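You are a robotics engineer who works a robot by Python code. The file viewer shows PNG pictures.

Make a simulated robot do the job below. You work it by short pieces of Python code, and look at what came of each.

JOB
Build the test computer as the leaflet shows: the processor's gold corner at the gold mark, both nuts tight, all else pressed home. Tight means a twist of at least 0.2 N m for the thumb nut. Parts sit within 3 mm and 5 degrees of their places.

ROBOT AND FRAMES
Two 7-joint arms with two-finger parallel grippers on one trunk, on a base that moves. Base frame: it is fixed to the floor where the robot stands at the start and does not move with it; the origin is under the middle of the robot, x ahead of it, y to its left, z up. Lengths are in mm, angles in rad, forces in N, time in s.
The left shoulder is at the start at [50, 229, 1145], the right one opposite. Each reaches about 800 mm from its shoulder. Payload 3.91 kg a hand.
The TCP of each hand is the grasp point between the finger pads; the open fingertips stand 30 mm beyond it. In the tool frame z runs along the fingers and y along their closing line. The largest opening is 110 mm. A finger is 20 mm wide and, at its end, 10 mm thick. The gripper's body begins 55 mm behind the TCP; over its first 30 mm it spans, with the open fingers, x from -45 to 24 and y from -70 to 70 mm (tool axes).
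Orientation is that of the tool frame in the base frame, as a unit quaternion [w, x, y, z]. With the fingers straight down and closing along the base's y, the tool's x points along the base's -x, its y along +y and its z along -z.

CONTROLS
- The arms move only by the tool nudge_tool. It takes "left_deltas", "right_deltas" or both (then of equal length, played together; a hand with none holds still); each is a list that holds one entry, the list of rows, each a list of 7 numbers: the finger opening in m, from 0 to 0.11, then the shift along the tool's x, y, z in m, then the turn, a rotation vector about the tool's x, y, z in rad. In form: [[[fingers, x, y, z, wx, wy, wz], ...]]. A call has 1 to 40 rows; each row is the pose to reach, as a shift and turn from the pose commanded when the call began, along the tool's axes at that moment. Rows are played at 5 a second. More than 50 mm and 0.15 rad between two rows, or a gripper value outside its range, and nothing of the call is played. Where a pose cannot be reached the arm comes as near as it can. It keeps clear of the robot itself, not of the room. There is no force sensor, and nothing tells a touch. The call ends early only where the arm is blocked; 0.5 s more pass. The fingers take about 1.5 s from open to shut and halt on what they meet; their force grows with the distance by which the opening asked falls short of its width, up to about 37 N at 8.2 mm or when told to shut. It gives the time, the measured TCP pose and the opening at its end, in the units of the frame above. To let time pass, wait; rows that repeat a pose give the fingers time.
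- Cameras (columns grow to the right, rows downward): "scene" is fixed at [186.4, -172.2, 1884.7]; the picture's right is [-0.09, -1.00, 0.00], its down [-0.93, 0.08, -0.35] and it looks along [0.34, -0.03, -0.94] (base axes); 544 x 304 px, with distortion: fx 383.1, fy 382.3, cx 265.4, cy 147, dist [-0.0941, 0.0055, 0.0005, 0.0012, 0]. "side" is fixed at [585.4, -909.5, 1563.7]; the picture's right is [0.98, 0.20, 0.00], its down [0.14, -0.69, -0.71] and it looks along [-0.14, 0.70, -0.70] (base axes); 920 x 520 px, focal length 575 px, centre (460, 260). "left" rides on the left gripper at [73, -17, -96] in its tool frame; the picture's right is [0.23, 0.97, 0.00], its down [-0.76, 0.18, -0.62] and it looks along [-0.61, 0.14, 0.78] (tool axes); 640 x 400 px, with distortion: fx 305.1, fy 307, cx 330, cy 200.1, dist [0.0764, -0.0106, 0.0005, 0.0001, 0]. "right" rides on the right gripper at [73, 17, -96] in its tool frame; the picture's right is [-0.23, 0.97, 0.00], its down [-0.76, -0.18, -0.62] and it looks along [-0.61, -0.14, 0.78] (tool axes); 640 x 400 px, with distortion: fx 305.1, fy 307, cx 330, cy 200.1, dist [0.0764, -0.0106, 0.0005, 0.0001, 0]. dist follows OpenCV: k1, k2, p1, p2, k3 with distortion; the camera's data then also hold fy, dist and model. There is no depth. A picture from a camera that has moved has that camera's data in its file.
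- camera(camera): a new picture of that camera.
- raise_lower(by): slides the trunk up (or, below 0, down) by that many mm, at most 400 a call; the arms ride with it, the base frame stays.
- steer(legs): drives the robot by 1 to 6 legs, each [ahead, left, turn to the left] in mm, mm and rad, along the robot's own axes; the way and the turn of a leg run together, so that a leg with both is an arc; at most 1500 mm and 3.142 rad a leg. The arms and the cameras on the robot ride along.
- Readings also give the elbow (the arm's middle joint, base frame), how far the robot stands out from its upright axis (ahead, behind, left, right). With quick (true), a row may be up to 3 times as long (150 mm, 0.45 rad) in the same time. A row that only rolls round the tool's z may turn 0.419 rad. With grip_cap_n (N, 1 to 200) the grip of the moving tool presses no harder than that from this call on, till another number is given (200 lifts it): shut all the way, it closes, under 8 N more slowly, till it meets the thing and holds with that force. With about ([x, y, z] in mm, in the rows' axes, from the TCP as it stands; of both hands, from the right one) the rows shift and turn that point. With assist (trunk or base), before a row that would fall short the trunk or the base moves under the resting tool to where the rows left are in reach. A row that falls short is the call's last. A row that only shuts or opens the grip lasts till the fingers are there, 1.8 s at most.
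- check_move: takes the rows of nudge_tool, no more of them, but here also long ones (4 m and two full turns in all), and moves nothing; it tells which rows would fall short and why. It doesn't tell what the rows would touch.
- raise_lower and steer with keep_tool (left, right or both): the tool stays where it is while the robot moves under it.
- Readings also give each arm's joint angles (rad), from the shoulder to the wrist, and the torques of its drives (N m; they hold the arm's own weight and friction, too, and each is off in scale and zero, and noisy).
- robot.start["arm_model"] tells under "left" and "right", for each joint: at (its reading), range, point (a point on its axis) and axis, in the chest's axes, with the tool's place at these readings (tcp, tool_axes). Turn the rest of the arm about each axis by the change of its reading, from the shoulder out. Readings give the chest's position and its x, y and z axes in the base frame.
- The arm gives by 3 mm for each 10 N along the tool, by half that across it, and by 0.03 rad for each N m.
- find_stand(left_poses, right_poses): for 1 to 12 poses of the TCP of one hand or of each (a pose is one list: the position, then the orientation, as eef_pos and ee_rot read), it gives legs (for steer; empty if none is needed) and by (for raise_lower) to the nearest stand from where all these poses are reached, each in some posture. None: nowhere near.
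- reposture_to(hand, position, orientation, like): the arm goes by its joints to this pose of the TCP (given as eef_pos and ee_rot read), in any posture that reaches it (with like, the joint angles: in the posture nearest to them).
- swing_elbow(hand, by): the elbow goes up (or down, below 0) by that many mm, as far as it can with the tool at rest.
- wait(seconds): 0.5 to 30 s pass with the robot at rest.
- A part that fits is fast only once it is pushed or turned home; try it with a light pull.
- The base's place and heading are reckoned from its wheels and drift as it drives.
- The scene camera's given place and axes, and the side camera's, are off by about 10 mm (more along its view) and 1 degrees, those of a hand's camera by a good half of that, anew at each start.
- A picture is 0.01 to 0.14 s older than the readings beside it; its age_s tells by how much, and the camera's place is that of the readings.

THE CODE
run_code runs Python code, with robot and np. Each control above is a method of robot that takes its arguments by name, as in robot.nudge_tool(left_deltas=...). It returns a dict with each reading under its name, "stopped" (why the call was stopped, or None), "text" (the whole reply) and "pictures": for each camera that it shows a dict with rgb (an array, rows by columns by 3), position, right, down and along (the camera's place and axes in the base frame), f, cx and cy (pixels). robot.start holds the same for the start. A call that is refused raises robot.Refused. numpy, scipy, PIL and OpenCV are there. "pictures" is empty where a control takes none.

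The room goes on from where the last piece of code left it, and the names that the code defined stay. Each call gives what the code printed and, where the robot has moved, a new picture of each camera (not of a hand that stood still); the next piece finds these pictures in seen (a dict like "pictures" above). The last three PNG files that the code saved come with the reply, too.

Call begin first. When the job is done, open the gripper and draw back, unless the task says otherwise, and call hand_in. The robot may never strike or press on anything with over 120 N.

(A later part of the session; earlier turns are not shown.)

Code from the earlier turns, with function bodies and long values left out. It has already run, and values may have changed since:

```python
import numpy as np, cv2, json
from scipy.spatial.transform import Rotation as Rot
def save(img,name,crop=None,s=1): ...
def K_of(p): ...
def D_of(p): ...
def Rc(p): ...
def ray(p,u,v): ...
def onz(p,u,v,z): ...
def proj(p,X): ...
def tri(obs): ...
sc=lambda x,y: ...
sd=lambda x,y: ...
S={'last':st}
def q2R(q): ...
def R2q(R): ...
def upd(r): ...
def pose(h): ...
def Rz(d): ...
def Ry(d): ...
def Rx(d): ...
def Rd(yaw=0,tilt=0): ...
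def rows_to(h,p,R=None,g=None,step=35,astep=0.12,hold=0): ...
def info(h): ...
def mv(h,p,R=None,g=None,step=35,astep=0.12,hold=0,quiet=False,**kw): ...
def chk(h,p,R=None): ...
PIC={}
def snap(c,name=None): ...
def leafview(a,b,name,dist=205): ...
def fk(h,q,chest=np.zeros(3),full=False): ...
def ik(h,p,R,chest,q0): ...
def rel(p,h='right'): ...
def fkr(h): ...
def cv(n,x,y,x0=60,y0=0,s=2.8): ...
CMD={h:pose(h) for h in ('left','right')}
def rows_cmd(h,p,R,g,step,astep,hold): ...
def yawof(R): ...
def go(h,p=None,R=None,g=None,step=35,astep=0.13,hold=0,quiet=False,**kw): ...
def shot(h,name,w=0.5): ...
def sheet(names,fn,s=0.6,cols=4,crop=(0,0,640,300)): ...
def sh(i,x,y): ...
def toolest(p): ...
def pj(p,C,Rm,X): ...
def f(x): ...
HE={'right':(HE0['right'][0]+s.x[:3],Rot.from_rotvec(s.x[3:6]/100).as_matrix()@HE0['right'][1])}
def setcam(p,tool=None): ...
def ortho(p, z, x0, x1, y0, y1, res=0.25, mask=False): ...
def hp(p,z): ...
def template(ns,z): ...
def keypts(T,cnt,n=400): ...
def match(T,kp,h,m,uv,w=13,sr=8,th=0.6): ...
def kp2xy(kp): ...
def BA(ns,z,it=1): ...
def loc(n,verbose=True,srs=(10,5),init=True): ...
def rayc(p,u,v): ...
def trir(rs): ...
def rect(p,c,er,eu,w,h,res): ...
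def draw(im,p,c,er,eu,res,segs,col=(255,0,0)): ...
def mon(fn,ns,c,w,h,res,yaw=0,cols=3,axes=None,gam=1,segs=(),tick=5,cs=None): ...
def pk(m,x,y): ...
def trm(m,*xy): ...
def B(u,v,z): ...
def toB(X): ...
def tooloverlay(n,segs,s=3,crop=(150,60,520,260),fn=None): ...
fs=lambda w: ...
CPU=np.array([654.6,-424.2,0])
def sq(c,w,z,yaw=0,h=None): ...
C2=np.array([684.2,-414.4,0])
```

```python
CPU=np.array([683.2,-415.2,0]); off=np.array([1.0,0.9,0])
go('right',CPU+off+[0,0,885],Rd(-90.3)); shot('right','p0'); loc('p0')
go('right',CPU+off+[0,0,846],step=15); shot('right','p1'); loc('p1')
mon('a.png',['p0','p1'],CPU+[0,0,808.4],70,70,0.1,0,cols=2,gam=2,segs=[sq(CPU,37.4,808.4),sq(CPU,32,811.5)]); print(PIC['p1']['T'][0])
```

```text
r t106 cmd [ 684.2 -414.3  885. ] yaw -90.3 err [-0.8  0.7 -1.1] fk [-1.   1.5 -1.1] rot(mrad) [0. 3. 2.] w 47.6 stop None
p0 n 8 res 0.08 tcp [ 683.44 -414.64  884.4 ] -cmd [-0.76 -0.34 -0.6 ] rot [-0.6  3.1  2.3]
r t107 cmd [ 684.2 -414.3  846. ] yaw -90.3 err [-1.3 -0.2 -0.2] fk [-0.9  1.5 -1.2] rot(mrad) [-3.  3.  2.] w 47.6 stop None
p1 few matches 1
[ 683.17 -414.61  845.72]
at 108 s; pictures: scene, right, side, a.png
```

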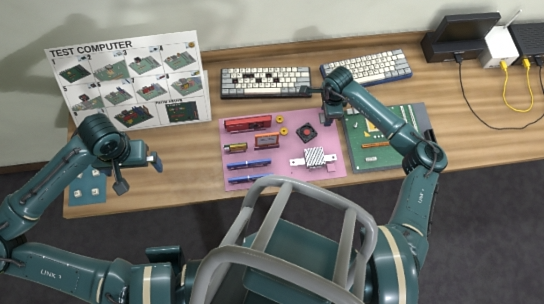

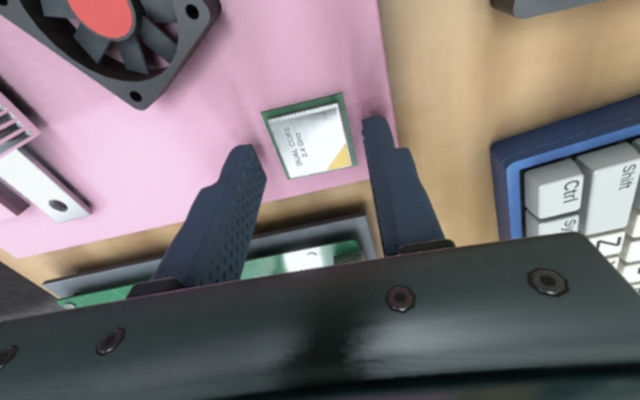

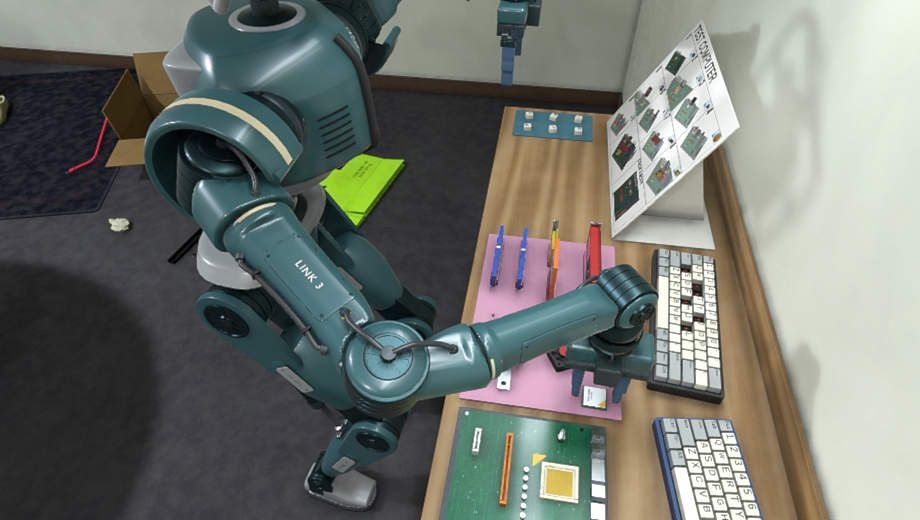

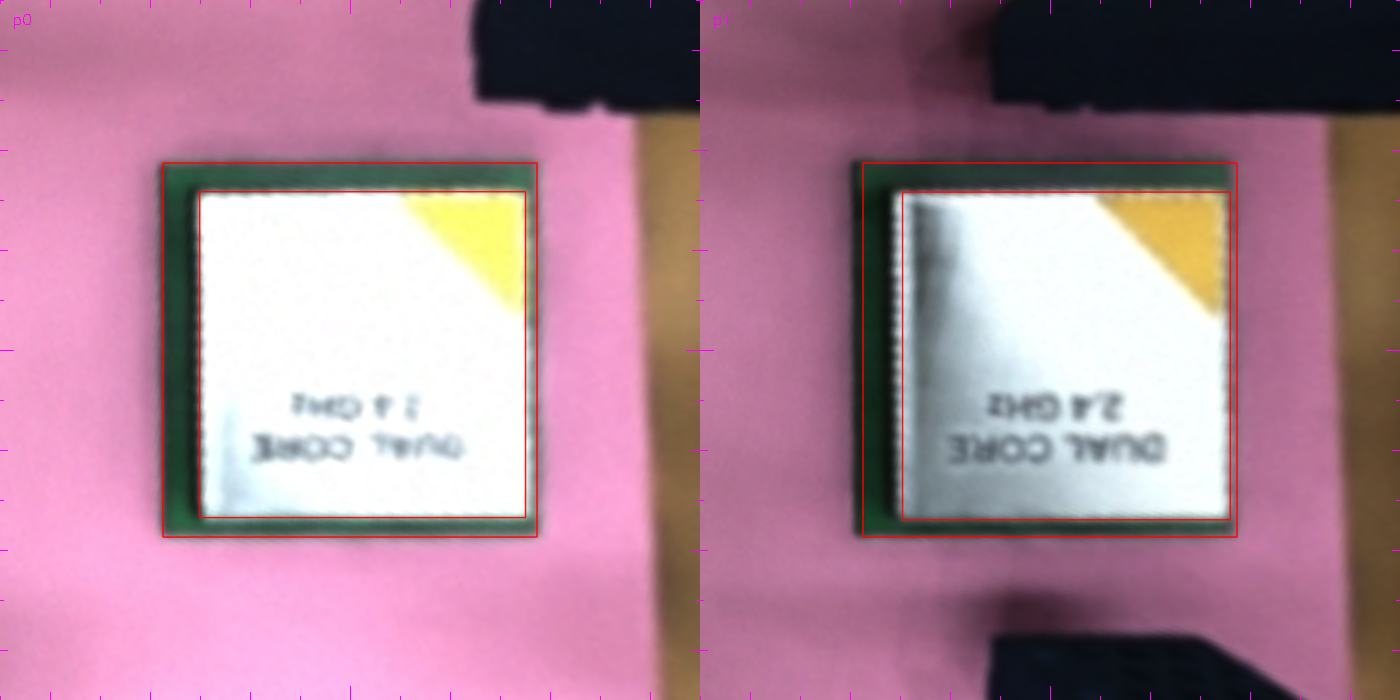

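```python
def gray(n): return cv2.cvtColor(PIC[n]['rgb'],cv2.COLOR_RGB2GRAY)
def flow(n0,n1,pts,win=21):
    a=np.array(pts,np.float32).reshape(-1,1,2)
    b,st_,_=cv2.calcOpticalFlowPyrLK(gray(n0),gray(n1),a,None,winSize=(win,win),maxLevel=2); return (b-a)[:,0]
pts=[(262,112),(343,93),(135,98),(57,205),(545,200)]
for z in (841,839,838,837,836,835,834):
    go('right',CPU+off+[0,0,z],step=2,quiet=True); p=shot('right','t')
    print(z,'fk z %.1f'%p['fk'][0][2],'rd',p['tp'][2],flow('p1','t',pts)[:,1],S['last']['right_joint torques'])
go('right',CPU+off+[0,0,841],step=3)
```

```text
841 fk z 840.2 rd 840.2 [ 5.71  5.41  6.08  6.94 14.16] [17.12, 1.57, 5.71, 3.17, 0.04, -0.02, -0.02]
839 fk z 838.2 rd 838.5 [ 7.99  7.63  8.41  9.8  16.18] [16.89, 1.77, 5.64, 3.04, -0.02, -0.02, -0.01]
838 fk z 836.4 rd 837.3 [ 9.03  8.48  9.78 11.24 14.52] [16.91, 1.21, 5.51, 2.85, -0.02, -0.01, 0.0]
837 fk z 835.4 rd 836.1 [10.34  9.66 11.18 12.82 14.23] [16.81, 1.58, 5.72, 2.93, 0.01, -0.03, -0.02]
836 fk z 835.3 rd 834.2 [11.36 10.41 12.53 14.17 10.46] [16.99, 1.56, 5.56, 3.06, 0.05, -0.05, -0.03]
835 fk z 835.4 rd 834.2 [ 11.51  10.71  12.61 -17.37  17.85] [15.37, 1.35, 4.93, 2.66, 0.07, -0.06, -0.04]
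834 fk z 835.4 rd 834.2 [ 11.5   10.73  12.59 -17.24  18.72] [14.74, 1.5, 4.66, 2.62, 0.11, -0.18, 0.0]
r t116 cmd [ 684.2 -414.3  841. ] yaw -90.3 err [-1.   0.9 -1. ] fk [-1.1  1.7 -1. ] rot(mrad) [-1.  1.  2.] w 47.7 stop None
at 116 s; pictures: scene, right, side
```

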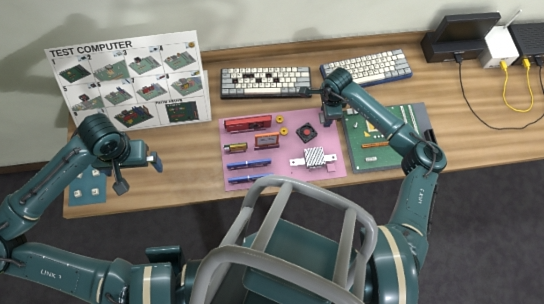

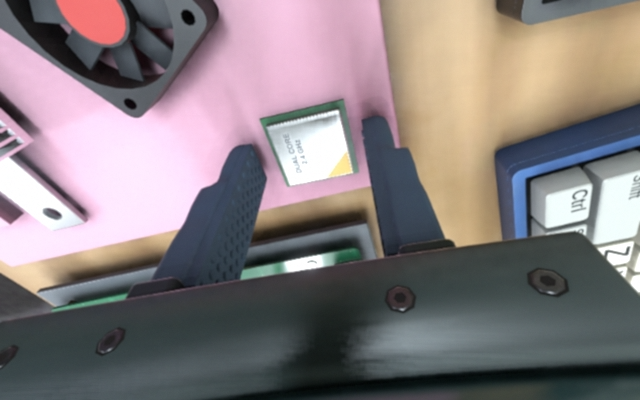

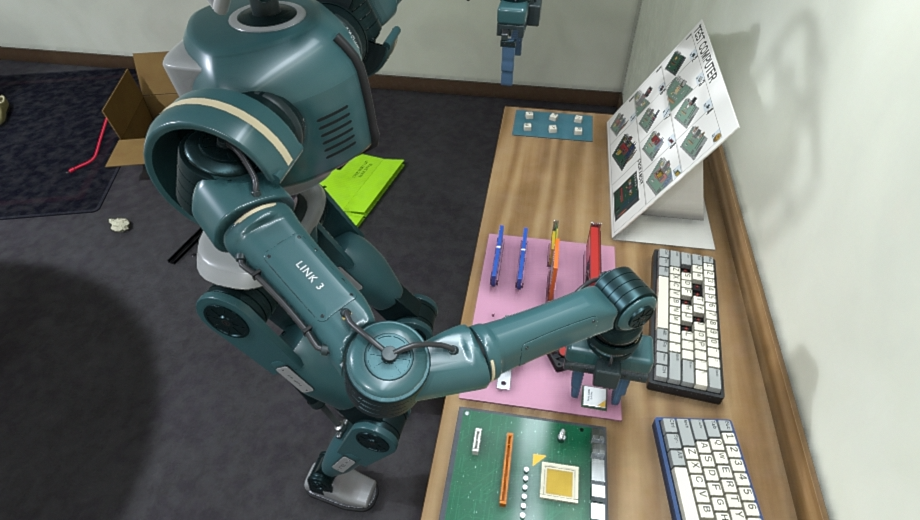

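```python
go('right',CPU+off+[0,0,837.8],step=2,quiet=True); shot('right','g0')
go('right',g=0.0,grip_cap_n=15); shot('right','g1')
go('right',CPU+off+[0,0,850],step=4); shot('right','g2')
sheet(['g0','g1','g2'],'a.png',4,1,(200,70,440,210))
```

```text
r t119 cmd [ 684.2 -414.3  837.8] yaw -90.3 err [-0.1  1.4 -0.7] fk [-0.7  1.1 -0.2] rot(mrad) [-3.  3.  2.] w 32.3 stop None
r t121 cmd [ 684.2 -414.3  850. ] yaw -90.3 err [-0.8 -0.2 -0.6] fk [-1.4  0.4 -0.9] rot(mrad) [-3.  3.  2.] w 32.3 stop None
at 121 s; pictures: scene, right, side, a.png
```

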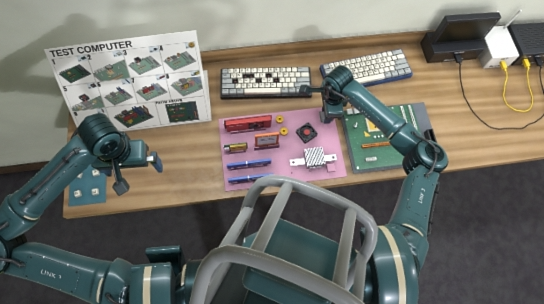

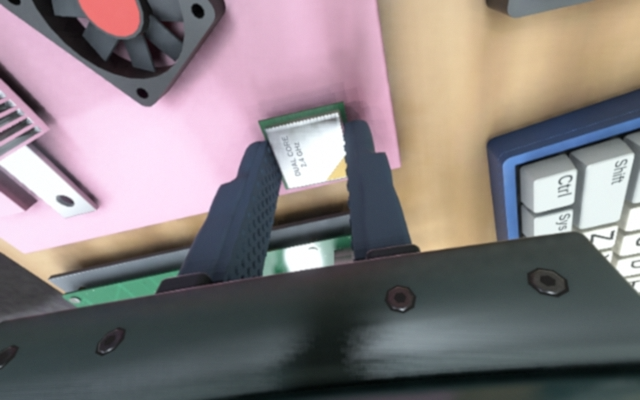

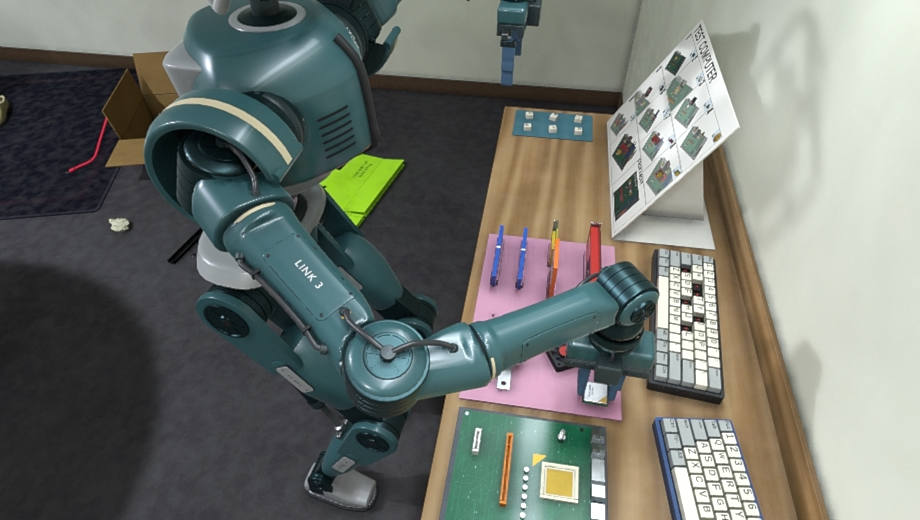

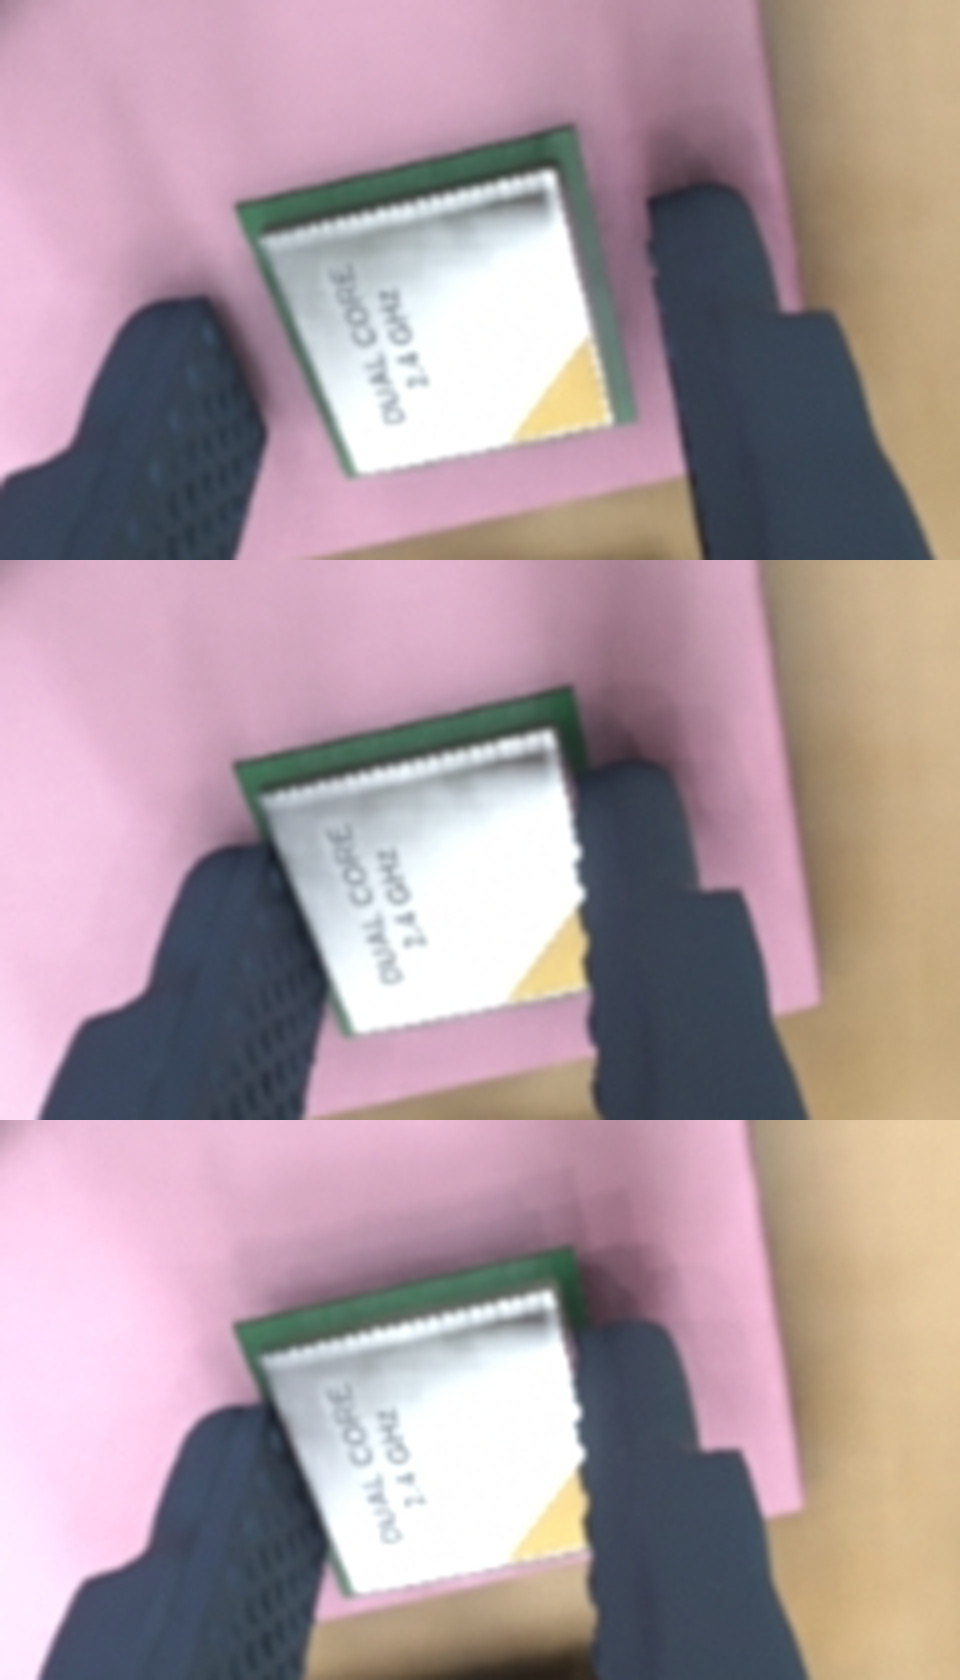

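```python
def tray(n,u,v):
    p=PIC[n];t,R=HE[p['hand']]; x=cv2.undistortPointsIter(np.array([[[u,v]]],float),K_of(p),D_of(p),None,None,(3,50,1e-9))[0,0]
    return t,R@np.array([x[0],x[1],1.])
def ontool(n,u,v,ax,val):
    o,d=tray(n,u,v); return o+d*(val-o[ax])/d[ax]
cs=[ontool('g2',200+(x+.5)/4-.5,70+(y-1120+.5)/4-.5,2,28.8) for x,y in [(234,1324),(573,1247),(345,1596)]]
print(cs,np.linalg.norm(cs[0]-cs[1]),np.linalg.norm(cs[0]-cs[2]))
def toolmon(fn,ns,c,w,h,res,axes,segs=(),**kw):
    for n in ns:
        q=dict(PIC[n]); q['C'],q['Rm']=HE[q['hand']]; PIC['T'+n]=q
    mon(fn,['T'+n for n in ns],c,w,h,res,axes=axes,segs=segs,**kw)
go('right',CPU+[0,0,895],step=15,quiet=True)
SOCK=np.array([641.45,-562.5,0]); BY=2.6
go('right',[655,-490,895],Rd(-180),quiet=True)
go('right',SOCK+[0,0,895],Rd(-270+BY-0.25),quiet=True)
go('right',SOCK+[0,0,866],step=12); shot('right','s0'); loc('s0')
toolmon('a.png',['g2','s0'],[0,0,28.8],60,60,0.08,([0,1,0],[1,0,0]),segs=[sq([0,0],37.5,28.8),sq([0,0],32,25.7)],cols=2)
```

```text
[array([ 18.44, -18.01,  28.8 ]), array([18.42, 18.81, 28.8 ]), array([-18.61, -18.06,  28.8 ])] 36.81954593740173 37.05669503695148
r t129 cmd [ 641.4 -562.5  866. ] yaw 92.4 err [-0.2 -0.2 -0.4] fk [-0.2  1.  -0.5] rot(mrad) [ 4. -1.  9.] w 32.3 stop None
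s0 n 69 res 0.10 tcp [ 641.12 -562.46  865.54] -cmd [-0.33  0.04 -0.46] rot [ 2.9 -0.5  6.8]
at 130 s; pictures: scene, right, side, a.png
```

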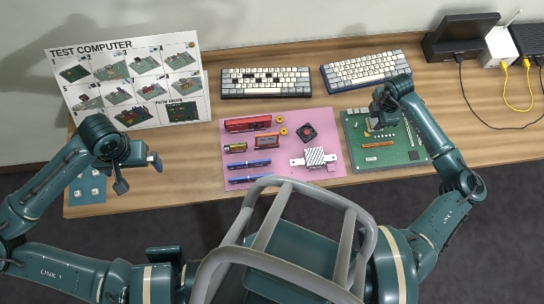

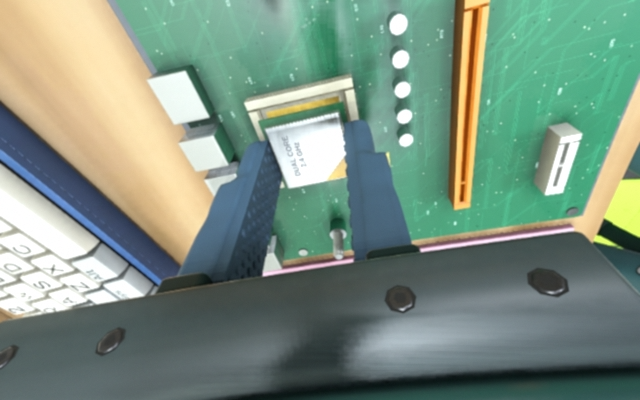

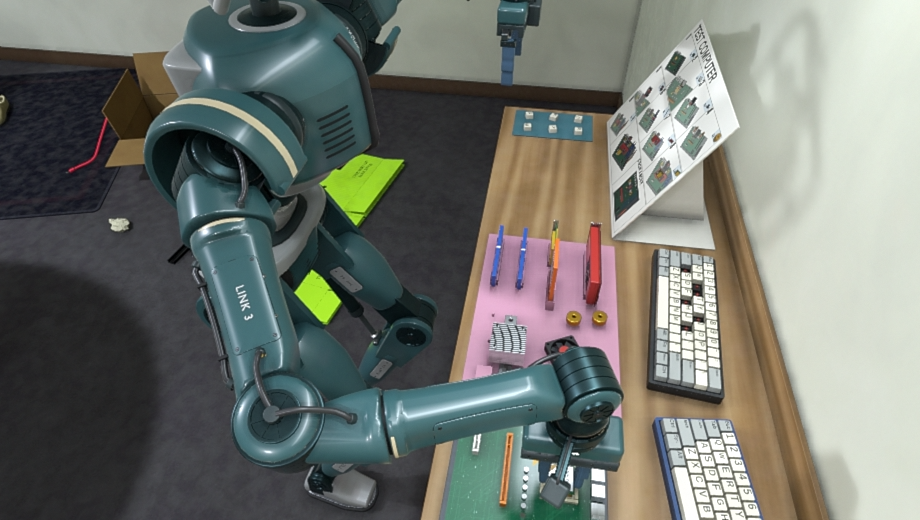

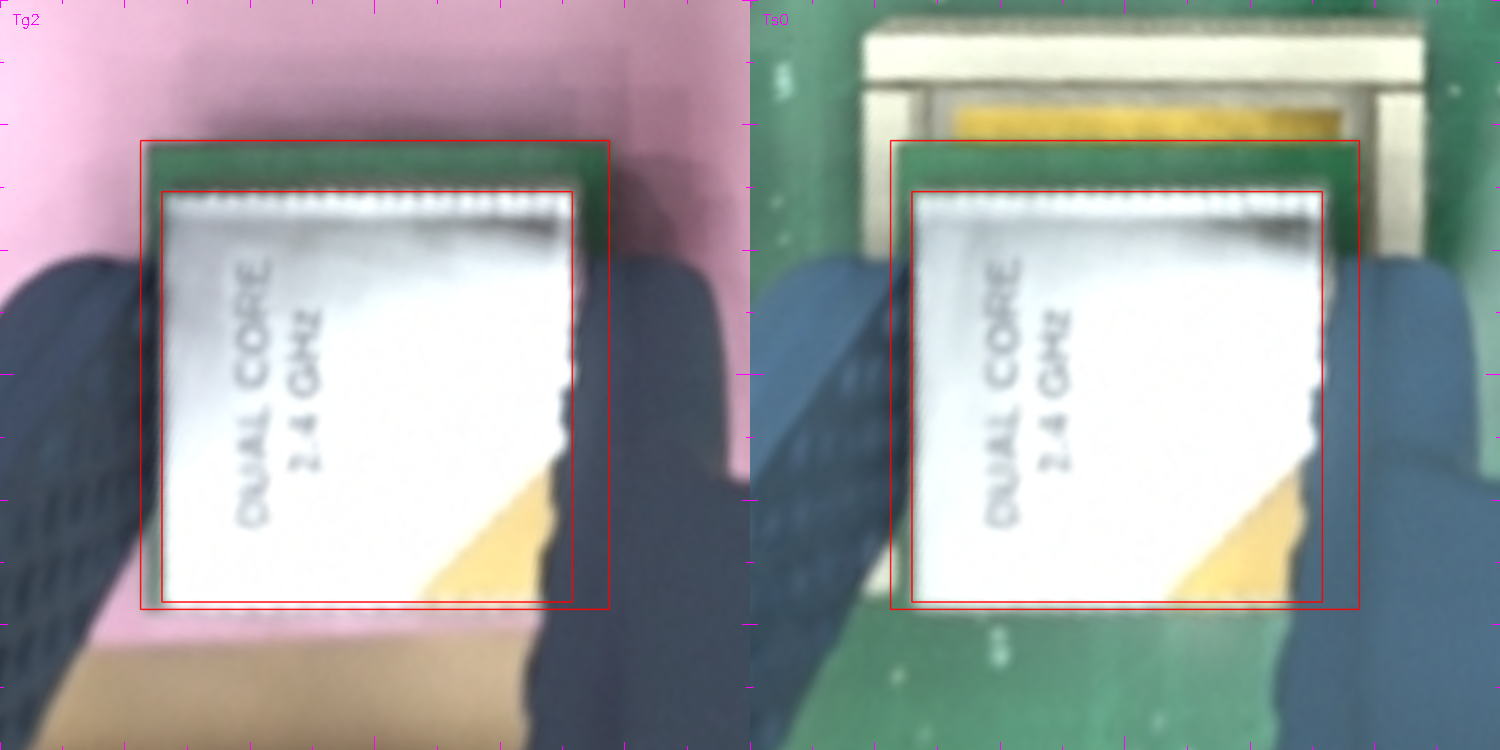

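```python
def servo(pt,Rt,n=2,name='sv',tol=0.15):
    # bring the true TCP (by the board map) to pt, Rt
    for i in range(n+1):
        shot('right',name)
        if not loc(name,verbose=False): return False
        a,b=PIC[name]['T']; e=np.array(pt)-a; dR=Rt@b.T; er=Rot.from_matrix(dR).as_rotvec()*1000
        print(' servo err',e.round(2),er.round(1))
        if i==n or (np.linalg.norm(e[:2])<tol and abs(e[2])<0.4 and np.linalg.norm(er)<2.5): return True
        assert np.linalg.norm(e)<12
        go('right',CMD['right'][0]+e,dR@CMD['right'][1],step=3,quiet=True)
def dz(d,step=2,**kw): return go('right',CMD['right'][0]+[0,0,d],step=step,quiet=True,**kw)
def tq(): return np.array(S['last']['right_joint torques'])
def status(name='st',l=True):
    p=shot('right',name); ok=l and loc(name,verbose=False)
    if not ok: setcam(p)
    a,b=p['T']; print('cmd z %.1f'%CMD['right'][0][2],'tcp',a.round(2),'vis' if ok else 'rd','lag',(a-CMD['right'][0]).round(2),'tilt',(b[:2,2]*1000).round(1),'yaw %.2f'%yawof(b),'w',p['w'],'tq',tq())
Rt=Rd(-270+BY); pt=SOCK-Rt@[-0.15,0.3,0]
servo(pt+[0,0,860],Rt,3)
for d in (-2,-1.5,-1,-0.7): dz(d); status()
save(PIC['st']['rgb'],'a.png',(200,60,440,220),5)
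```

```text
servo err [ 0.65 -0.16 -5.54] [-2.8  0.2 -2.6]
 servo err [-0.43  0.22  0.49] [1.7 0.1 2.9]
 servo err [ 0.68  0.27 -0.43] [1.8 0.6 3.2]
 servo err [ 0.58 -0.76 -0.34] [1.6 1.1 3. ]
cmd z 858.5 tcp [ 642.19 -561.92  857.84] vis lag [-0.16  0.25 -0.68] tilt [-0.2 -1.7] yaw 92.44 w 32.3 tq [13.98  5.98  6.1   3.24 -0.01  0.02 -0.01]
cmd z 857.0 tcp [ 642.18 -562.    856.92] vis lag [-0.17  0.18 -0.1 ] tilt [ 0.9 -1.6] yaw 92.41 w 32.3 tq [13.8   6.35  5.59  3.29  0.07 -0.02 -0.01]
cmd z 856.0 tcp [ 642.17 -562.15  856.73] vis lag [-0.18  0.02  0.7 ] tilt [ 1.3 -1.2] yaw 92.41 w 32.3 tq [12.78  5.65  5.18  3.19  0.1  -0.08  0.  ]
cmd z 855.3 tcp [ 641.97 -562.31  856.53] vis lag [-0.38 -0.14  1.21] tilt [ 2.  -1.7] yaw 92.42 w 32.3 tq [11.93  5.3   4.92  2.91  0.12 -0.21 -0.01]
at 138 s; pictures: scene, right, side, a.png
```

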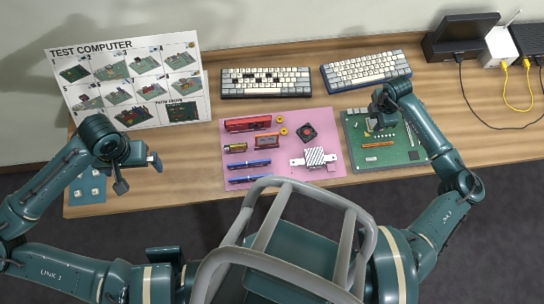

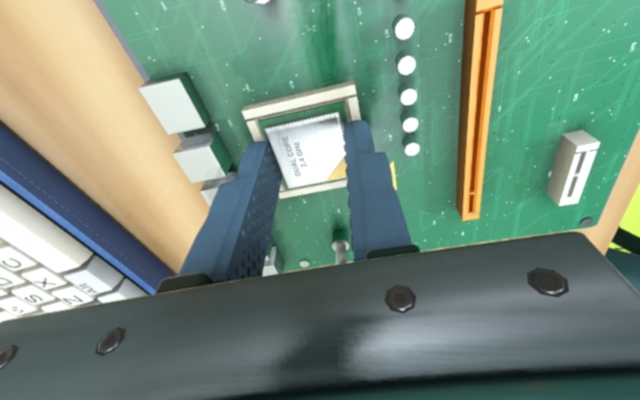

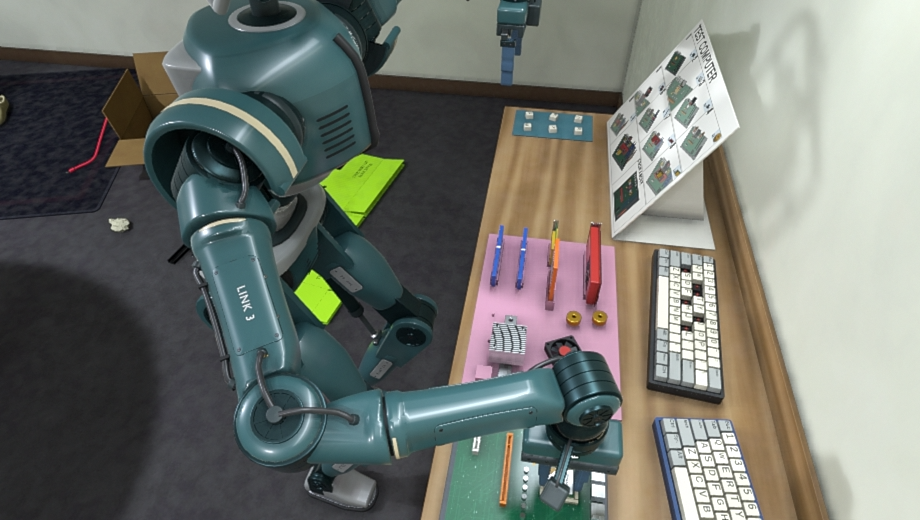

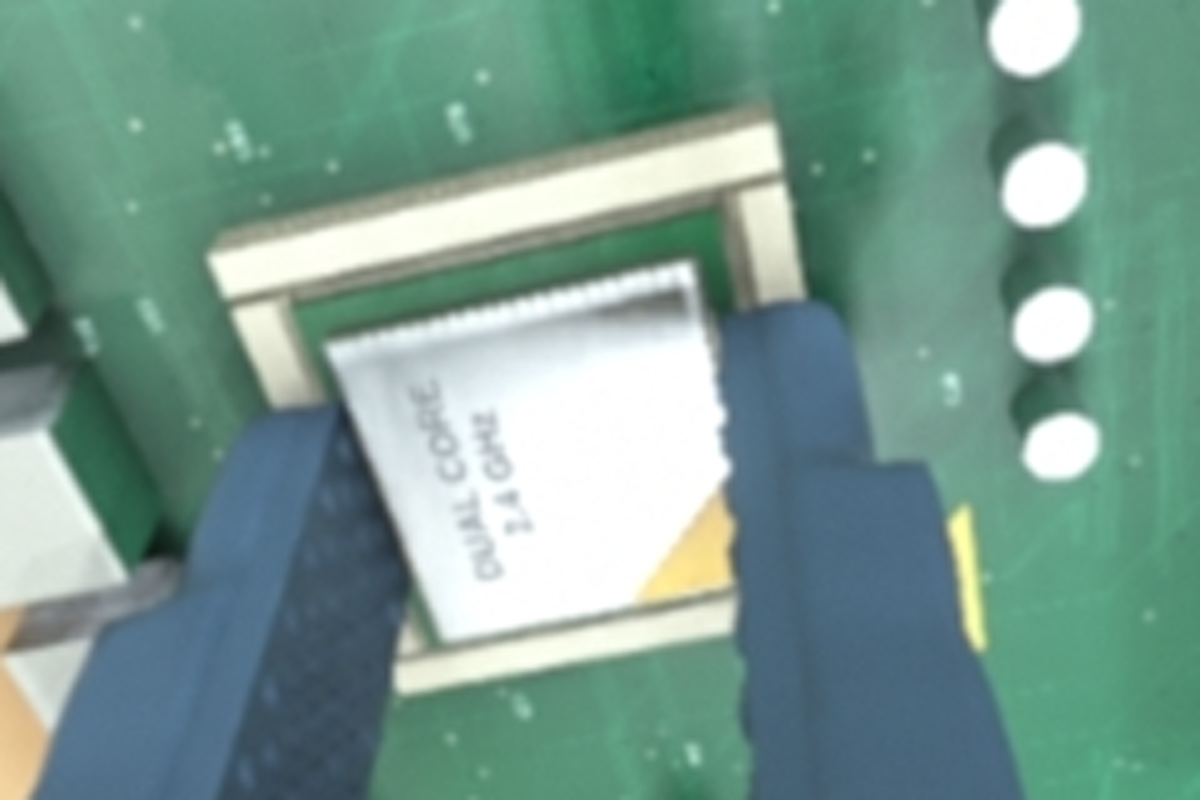

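```python
dz(1.6); go('right',g=0.040,quiet=True); dz(8,step=3); shot('right','s1'); loc('s1')
dz(25,step=10); shot('right','s2'); loc('s2')
go('right',SOCK+[0,0,890],Rd(-180,-5),quiet=True); shot('right','s3'); loc('s3')
mon('a.png',['s1','s2','s3'],SOCK+[0,0,829.6],62,62,0.12,BY,gam=2,segs=[sq(SOCK,37.2,826.5,BY),sq(SOCK,32,829.6,BY)])
```

```text
s1 n 70 res 0.09 tcp [ 641.79 -562.29  864.41] -cmd [-0.56 -0.11 -0.51] rot [-3.  -0.5  6.4]
s2 n 72 res 0.09 tcp [ 641.56 -561.66  889.15] -cmd [-0.79  0.52 -0.77] rot [-3.  -0.8  6.3]
s3 n 64 res 0.09 tcp [ 641.07 -562.96  889.55] -cmd [-0.38 -0.46 -0.45] rot [ 3.7 -3.5  3.9]
at 145 s; pictures: scene, right, side, a.png
```

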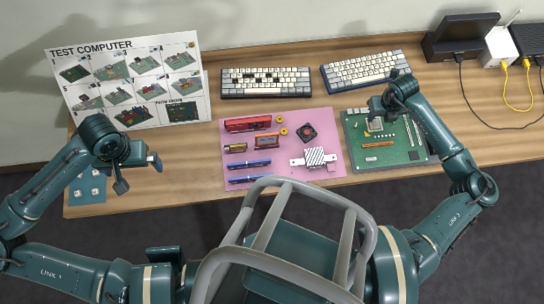

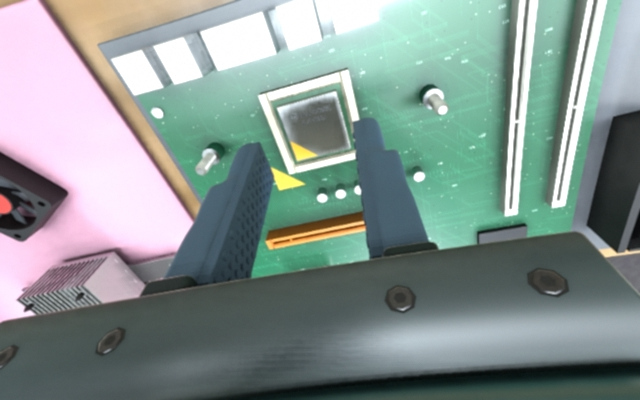

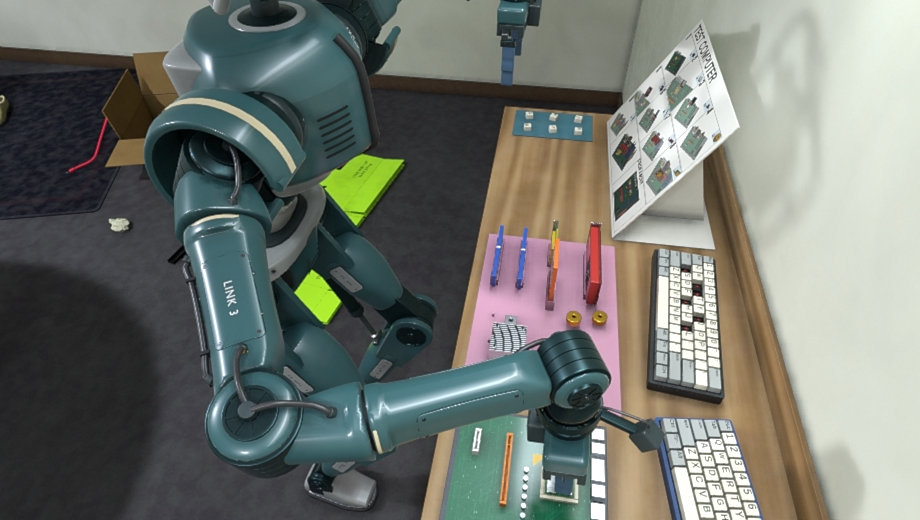

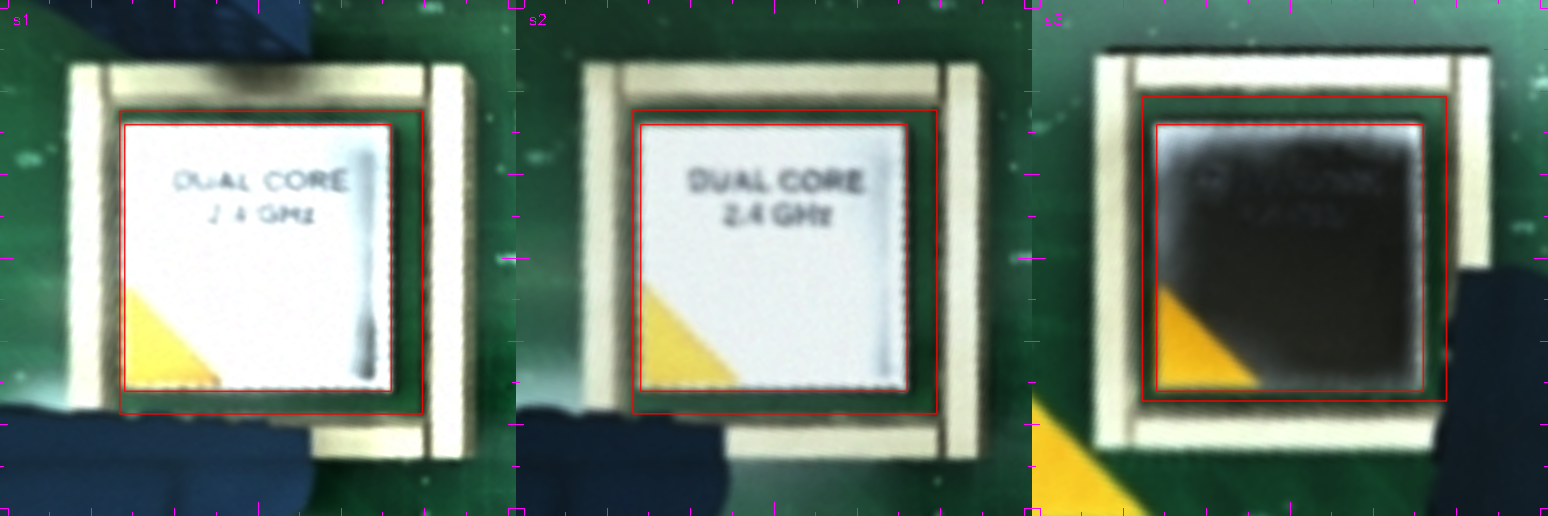

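```python
go('right',SOCK+[0.3,0.3,868],Rd(-180+BY),g=0.0,hold=2,quiet=True); status()
for d in (-7,-2,-2,-2): dz(d); status()
dz(35,step=8)
go('right',SOCK+[0,0,920],g=0.08,quiet=True); shot('right','s4'); loc('s4')
V=[('h0',[560,-370,930],-180,-12),('h1',[545,-400,930],-270,-12),('h2',[545,-330,930],-90,-12)]
for n,p,y,t in V:
    go('right',p,Rd(y,t),g=0.11,quiet=True); shot('right',n); loc(n)
mon('a.png',['s4'],SOCK+[0,0,829.6],62,62,0.12,BY,gam=2,cols=1,segs=[sq(SOCK,37.2,826.5,BY),sq(SOCK,32,829.6,BY)])
mon('b.png',['h0','h1','h2','m1'],[540,-362,845],160,70,0.2,0,cols=2)
mon('c.png',['h0','h1','h2','m1'],[540,-362,814],160,70,0.2,0,cols=2,gam=2)
```

```text
cmd z 868.0 tcp [ 640.58 -562.6   868.26] vis lag [-1.17 -0.4   0.26] tilt [1.4 0.1] yaw -177.15 w 12.3 tq [13.94  6.06  5.99  2.37  0.02 -0.13 -0.01]
cmd z 861.0 tcp [ 640.88 -562.55  860.92] vis lag [-0.87 -0.35 -0.08] tilt [1.2 0.3] yaw -177.17 w 0.8 tq [14.29  6.05  6.    2.8  -0.02 -0.03 -0.02]
cmd z 859.0 tcp [ 640.9  -562.52  858.9 ] vis lag [-0.85 -0.32 -0.1 ] tilt [0.1 0.3] yaw -177.16 w 0.8 tq [14.1   5.44  5.69  2.7  -0.02 -0.04 -0.04]
cmd z 857.0 tcp [ 640.84 -562.48  857.54] vis lag [-0.91 -0.28  0.54] tilt [ 1.4 -0.2] yaw -177.17 w 0.8 tq [13.27  5.35  5.34  2.59  0.03 -0.05  0.01]
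cmd z 855.0 tcp [ 640.86 -562.38  857.46] vis lag [-0.89 -0.18  2.46] tilt [ 2.6 -0.7] yaw -177.19 w 0.8 tq [11.31  4.3   4.48  2.14  0.08 -0.31 -0.03]
s4 n 110 res 0.08 tcp [ 641.56 -562.98  919.75] -cmd [ 0.11 -0.48 -0.25] rot [-0.4 -2.7  3.3]
h0 n 22 res 0.06 tcp [ 560.08 -370.31  930.5 ] -cmd [ 0.08 -0.31  0.5 ] rot [-1.1 -0.2  2.1]
h1 few matches 3
h2 few matches 0
at 166 s; pictures: scene, right, side, a.png, b.png, c.png
```

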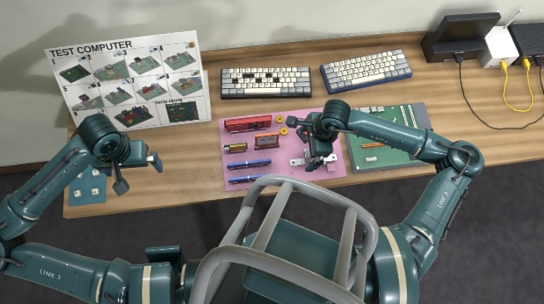

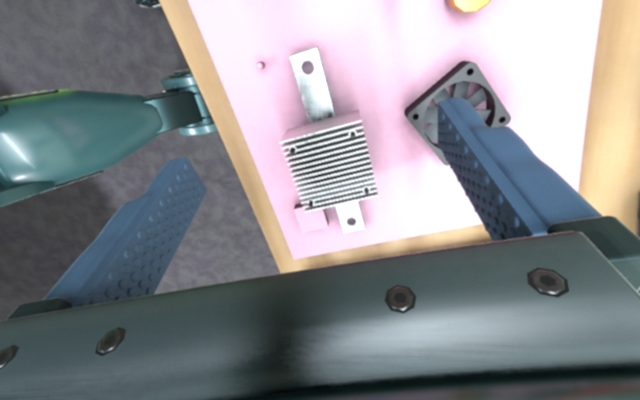

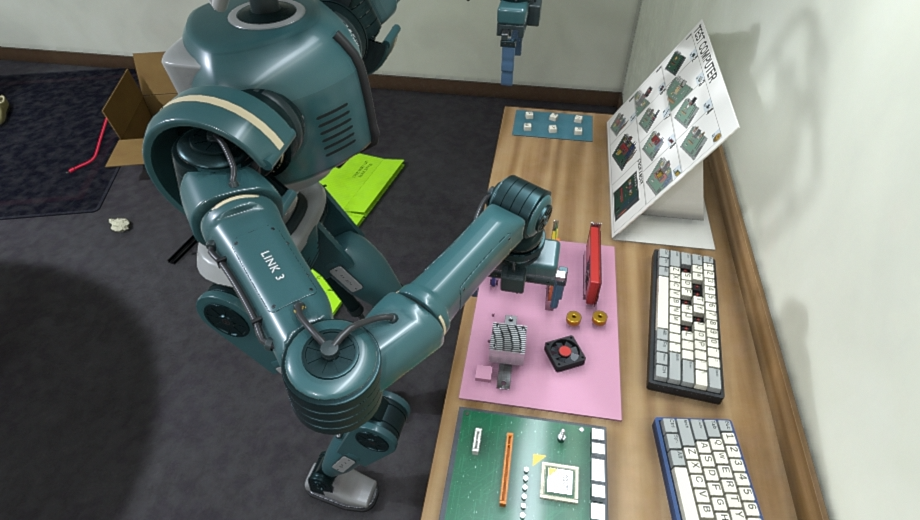

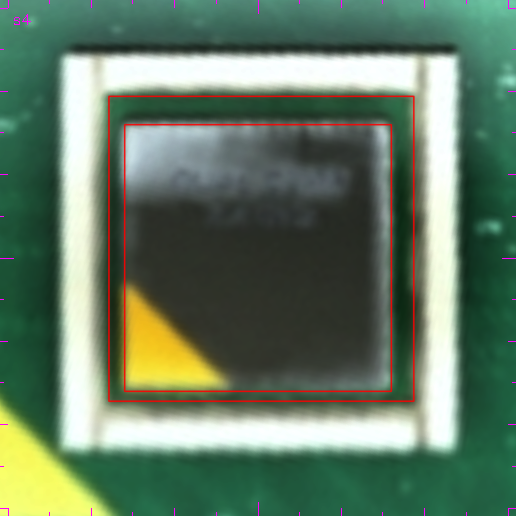

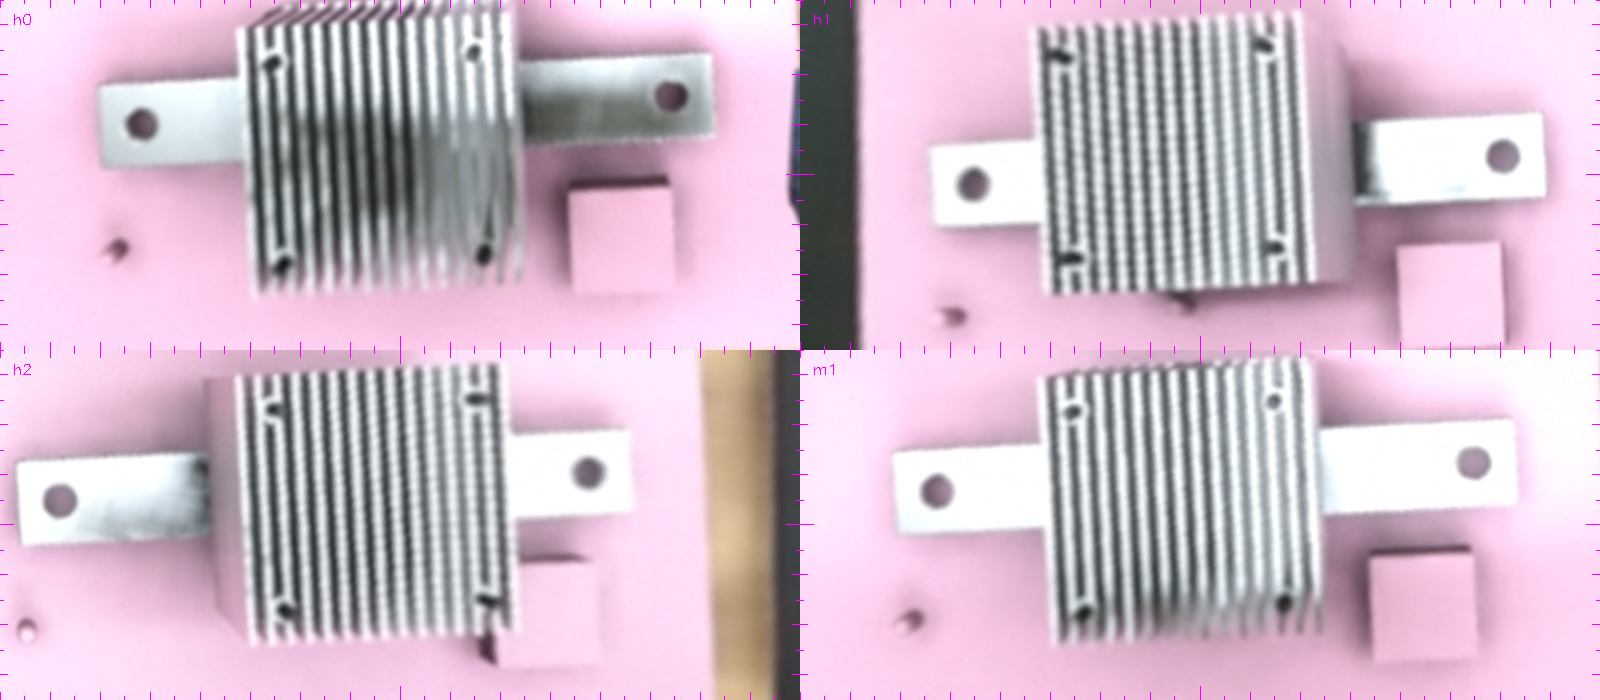

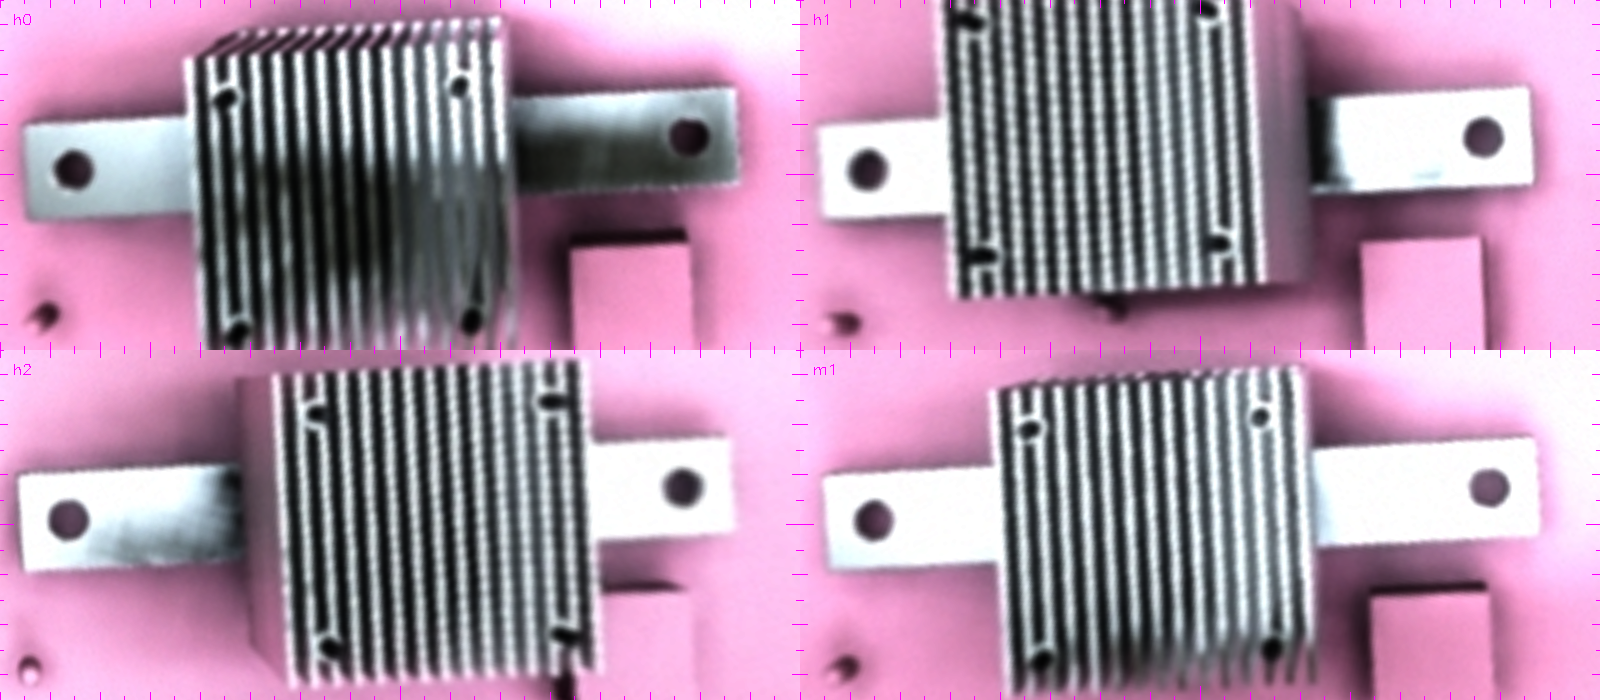

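```python
H1=trm('c',(74,170),(867,170),(68,520),(874,521)); H2=trm('c',(689,137),(1483,137),(683,488),(1489,488)); print(H1,H2,np.linalg.norm(H1[0]-H2[0]))
HC=(H1[0]+H2[0])/2; d=H1[0]-H2[0]; HY=np.degrees(np.arctan2(-d[0],d[1])); print(HC,HY)
print('top',trm('b',(236,28),(1031,29),(236,377),(1037,377)),trm('b',(251,296),(1045,296),(250,645),(1052,645)))
mon('a.png',['h0','h1','h2','m1','m2','m4'],[HC[0],HC[1],846],70,70,0.14,HY,cols=3)
go('right',[HC[0],HC[1],900],Rd(-180+HY-0.2),g=0.075); shot('right','h3'); loc('h3')
mon('b.png',['h3'],HC,160,70,0.12,HY,cols=1,segs=[sq(H1[0],8,H1[0][2],HY),sq(H2[0],8,H2[0][2],HY)])
```

```text
(array([ 540.77, -296.15,  813.63]), [0.54, 0.75, 0.43, 0.59]) (array([ 547.37, -419.38,  813.73]), [0.55, 0.72, 0.46, 0.55]) 123.4122724128771
[ 544.07 -357.76  813.68] 3.0669016429045755
top (array([ 569.33, -329.24,  845.47]), [0.21, 0.69, 0.17, 0.44]) (array([ 515.92, -332.17,  845.54]), [0.29, 0.66, 0.23, 0.49])
r t169 cmd [ 544.1 -357.8  900. ] yaw -177.1 err [-1.2  1.2 -0.2] fk [ 0.6  0.9 -0.6] rot(mrad) [ 0.  0. -0.] w 74.9 stop None
h3 n 8 res 0.05 tcp [ 542.79 -357.85  899.92] -cmd [-1.28 -0.08 -0.08] rot [-2.2 -2.1  1.7]
at 169 s; pictures: scene, right, side, a.png, b.png
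```

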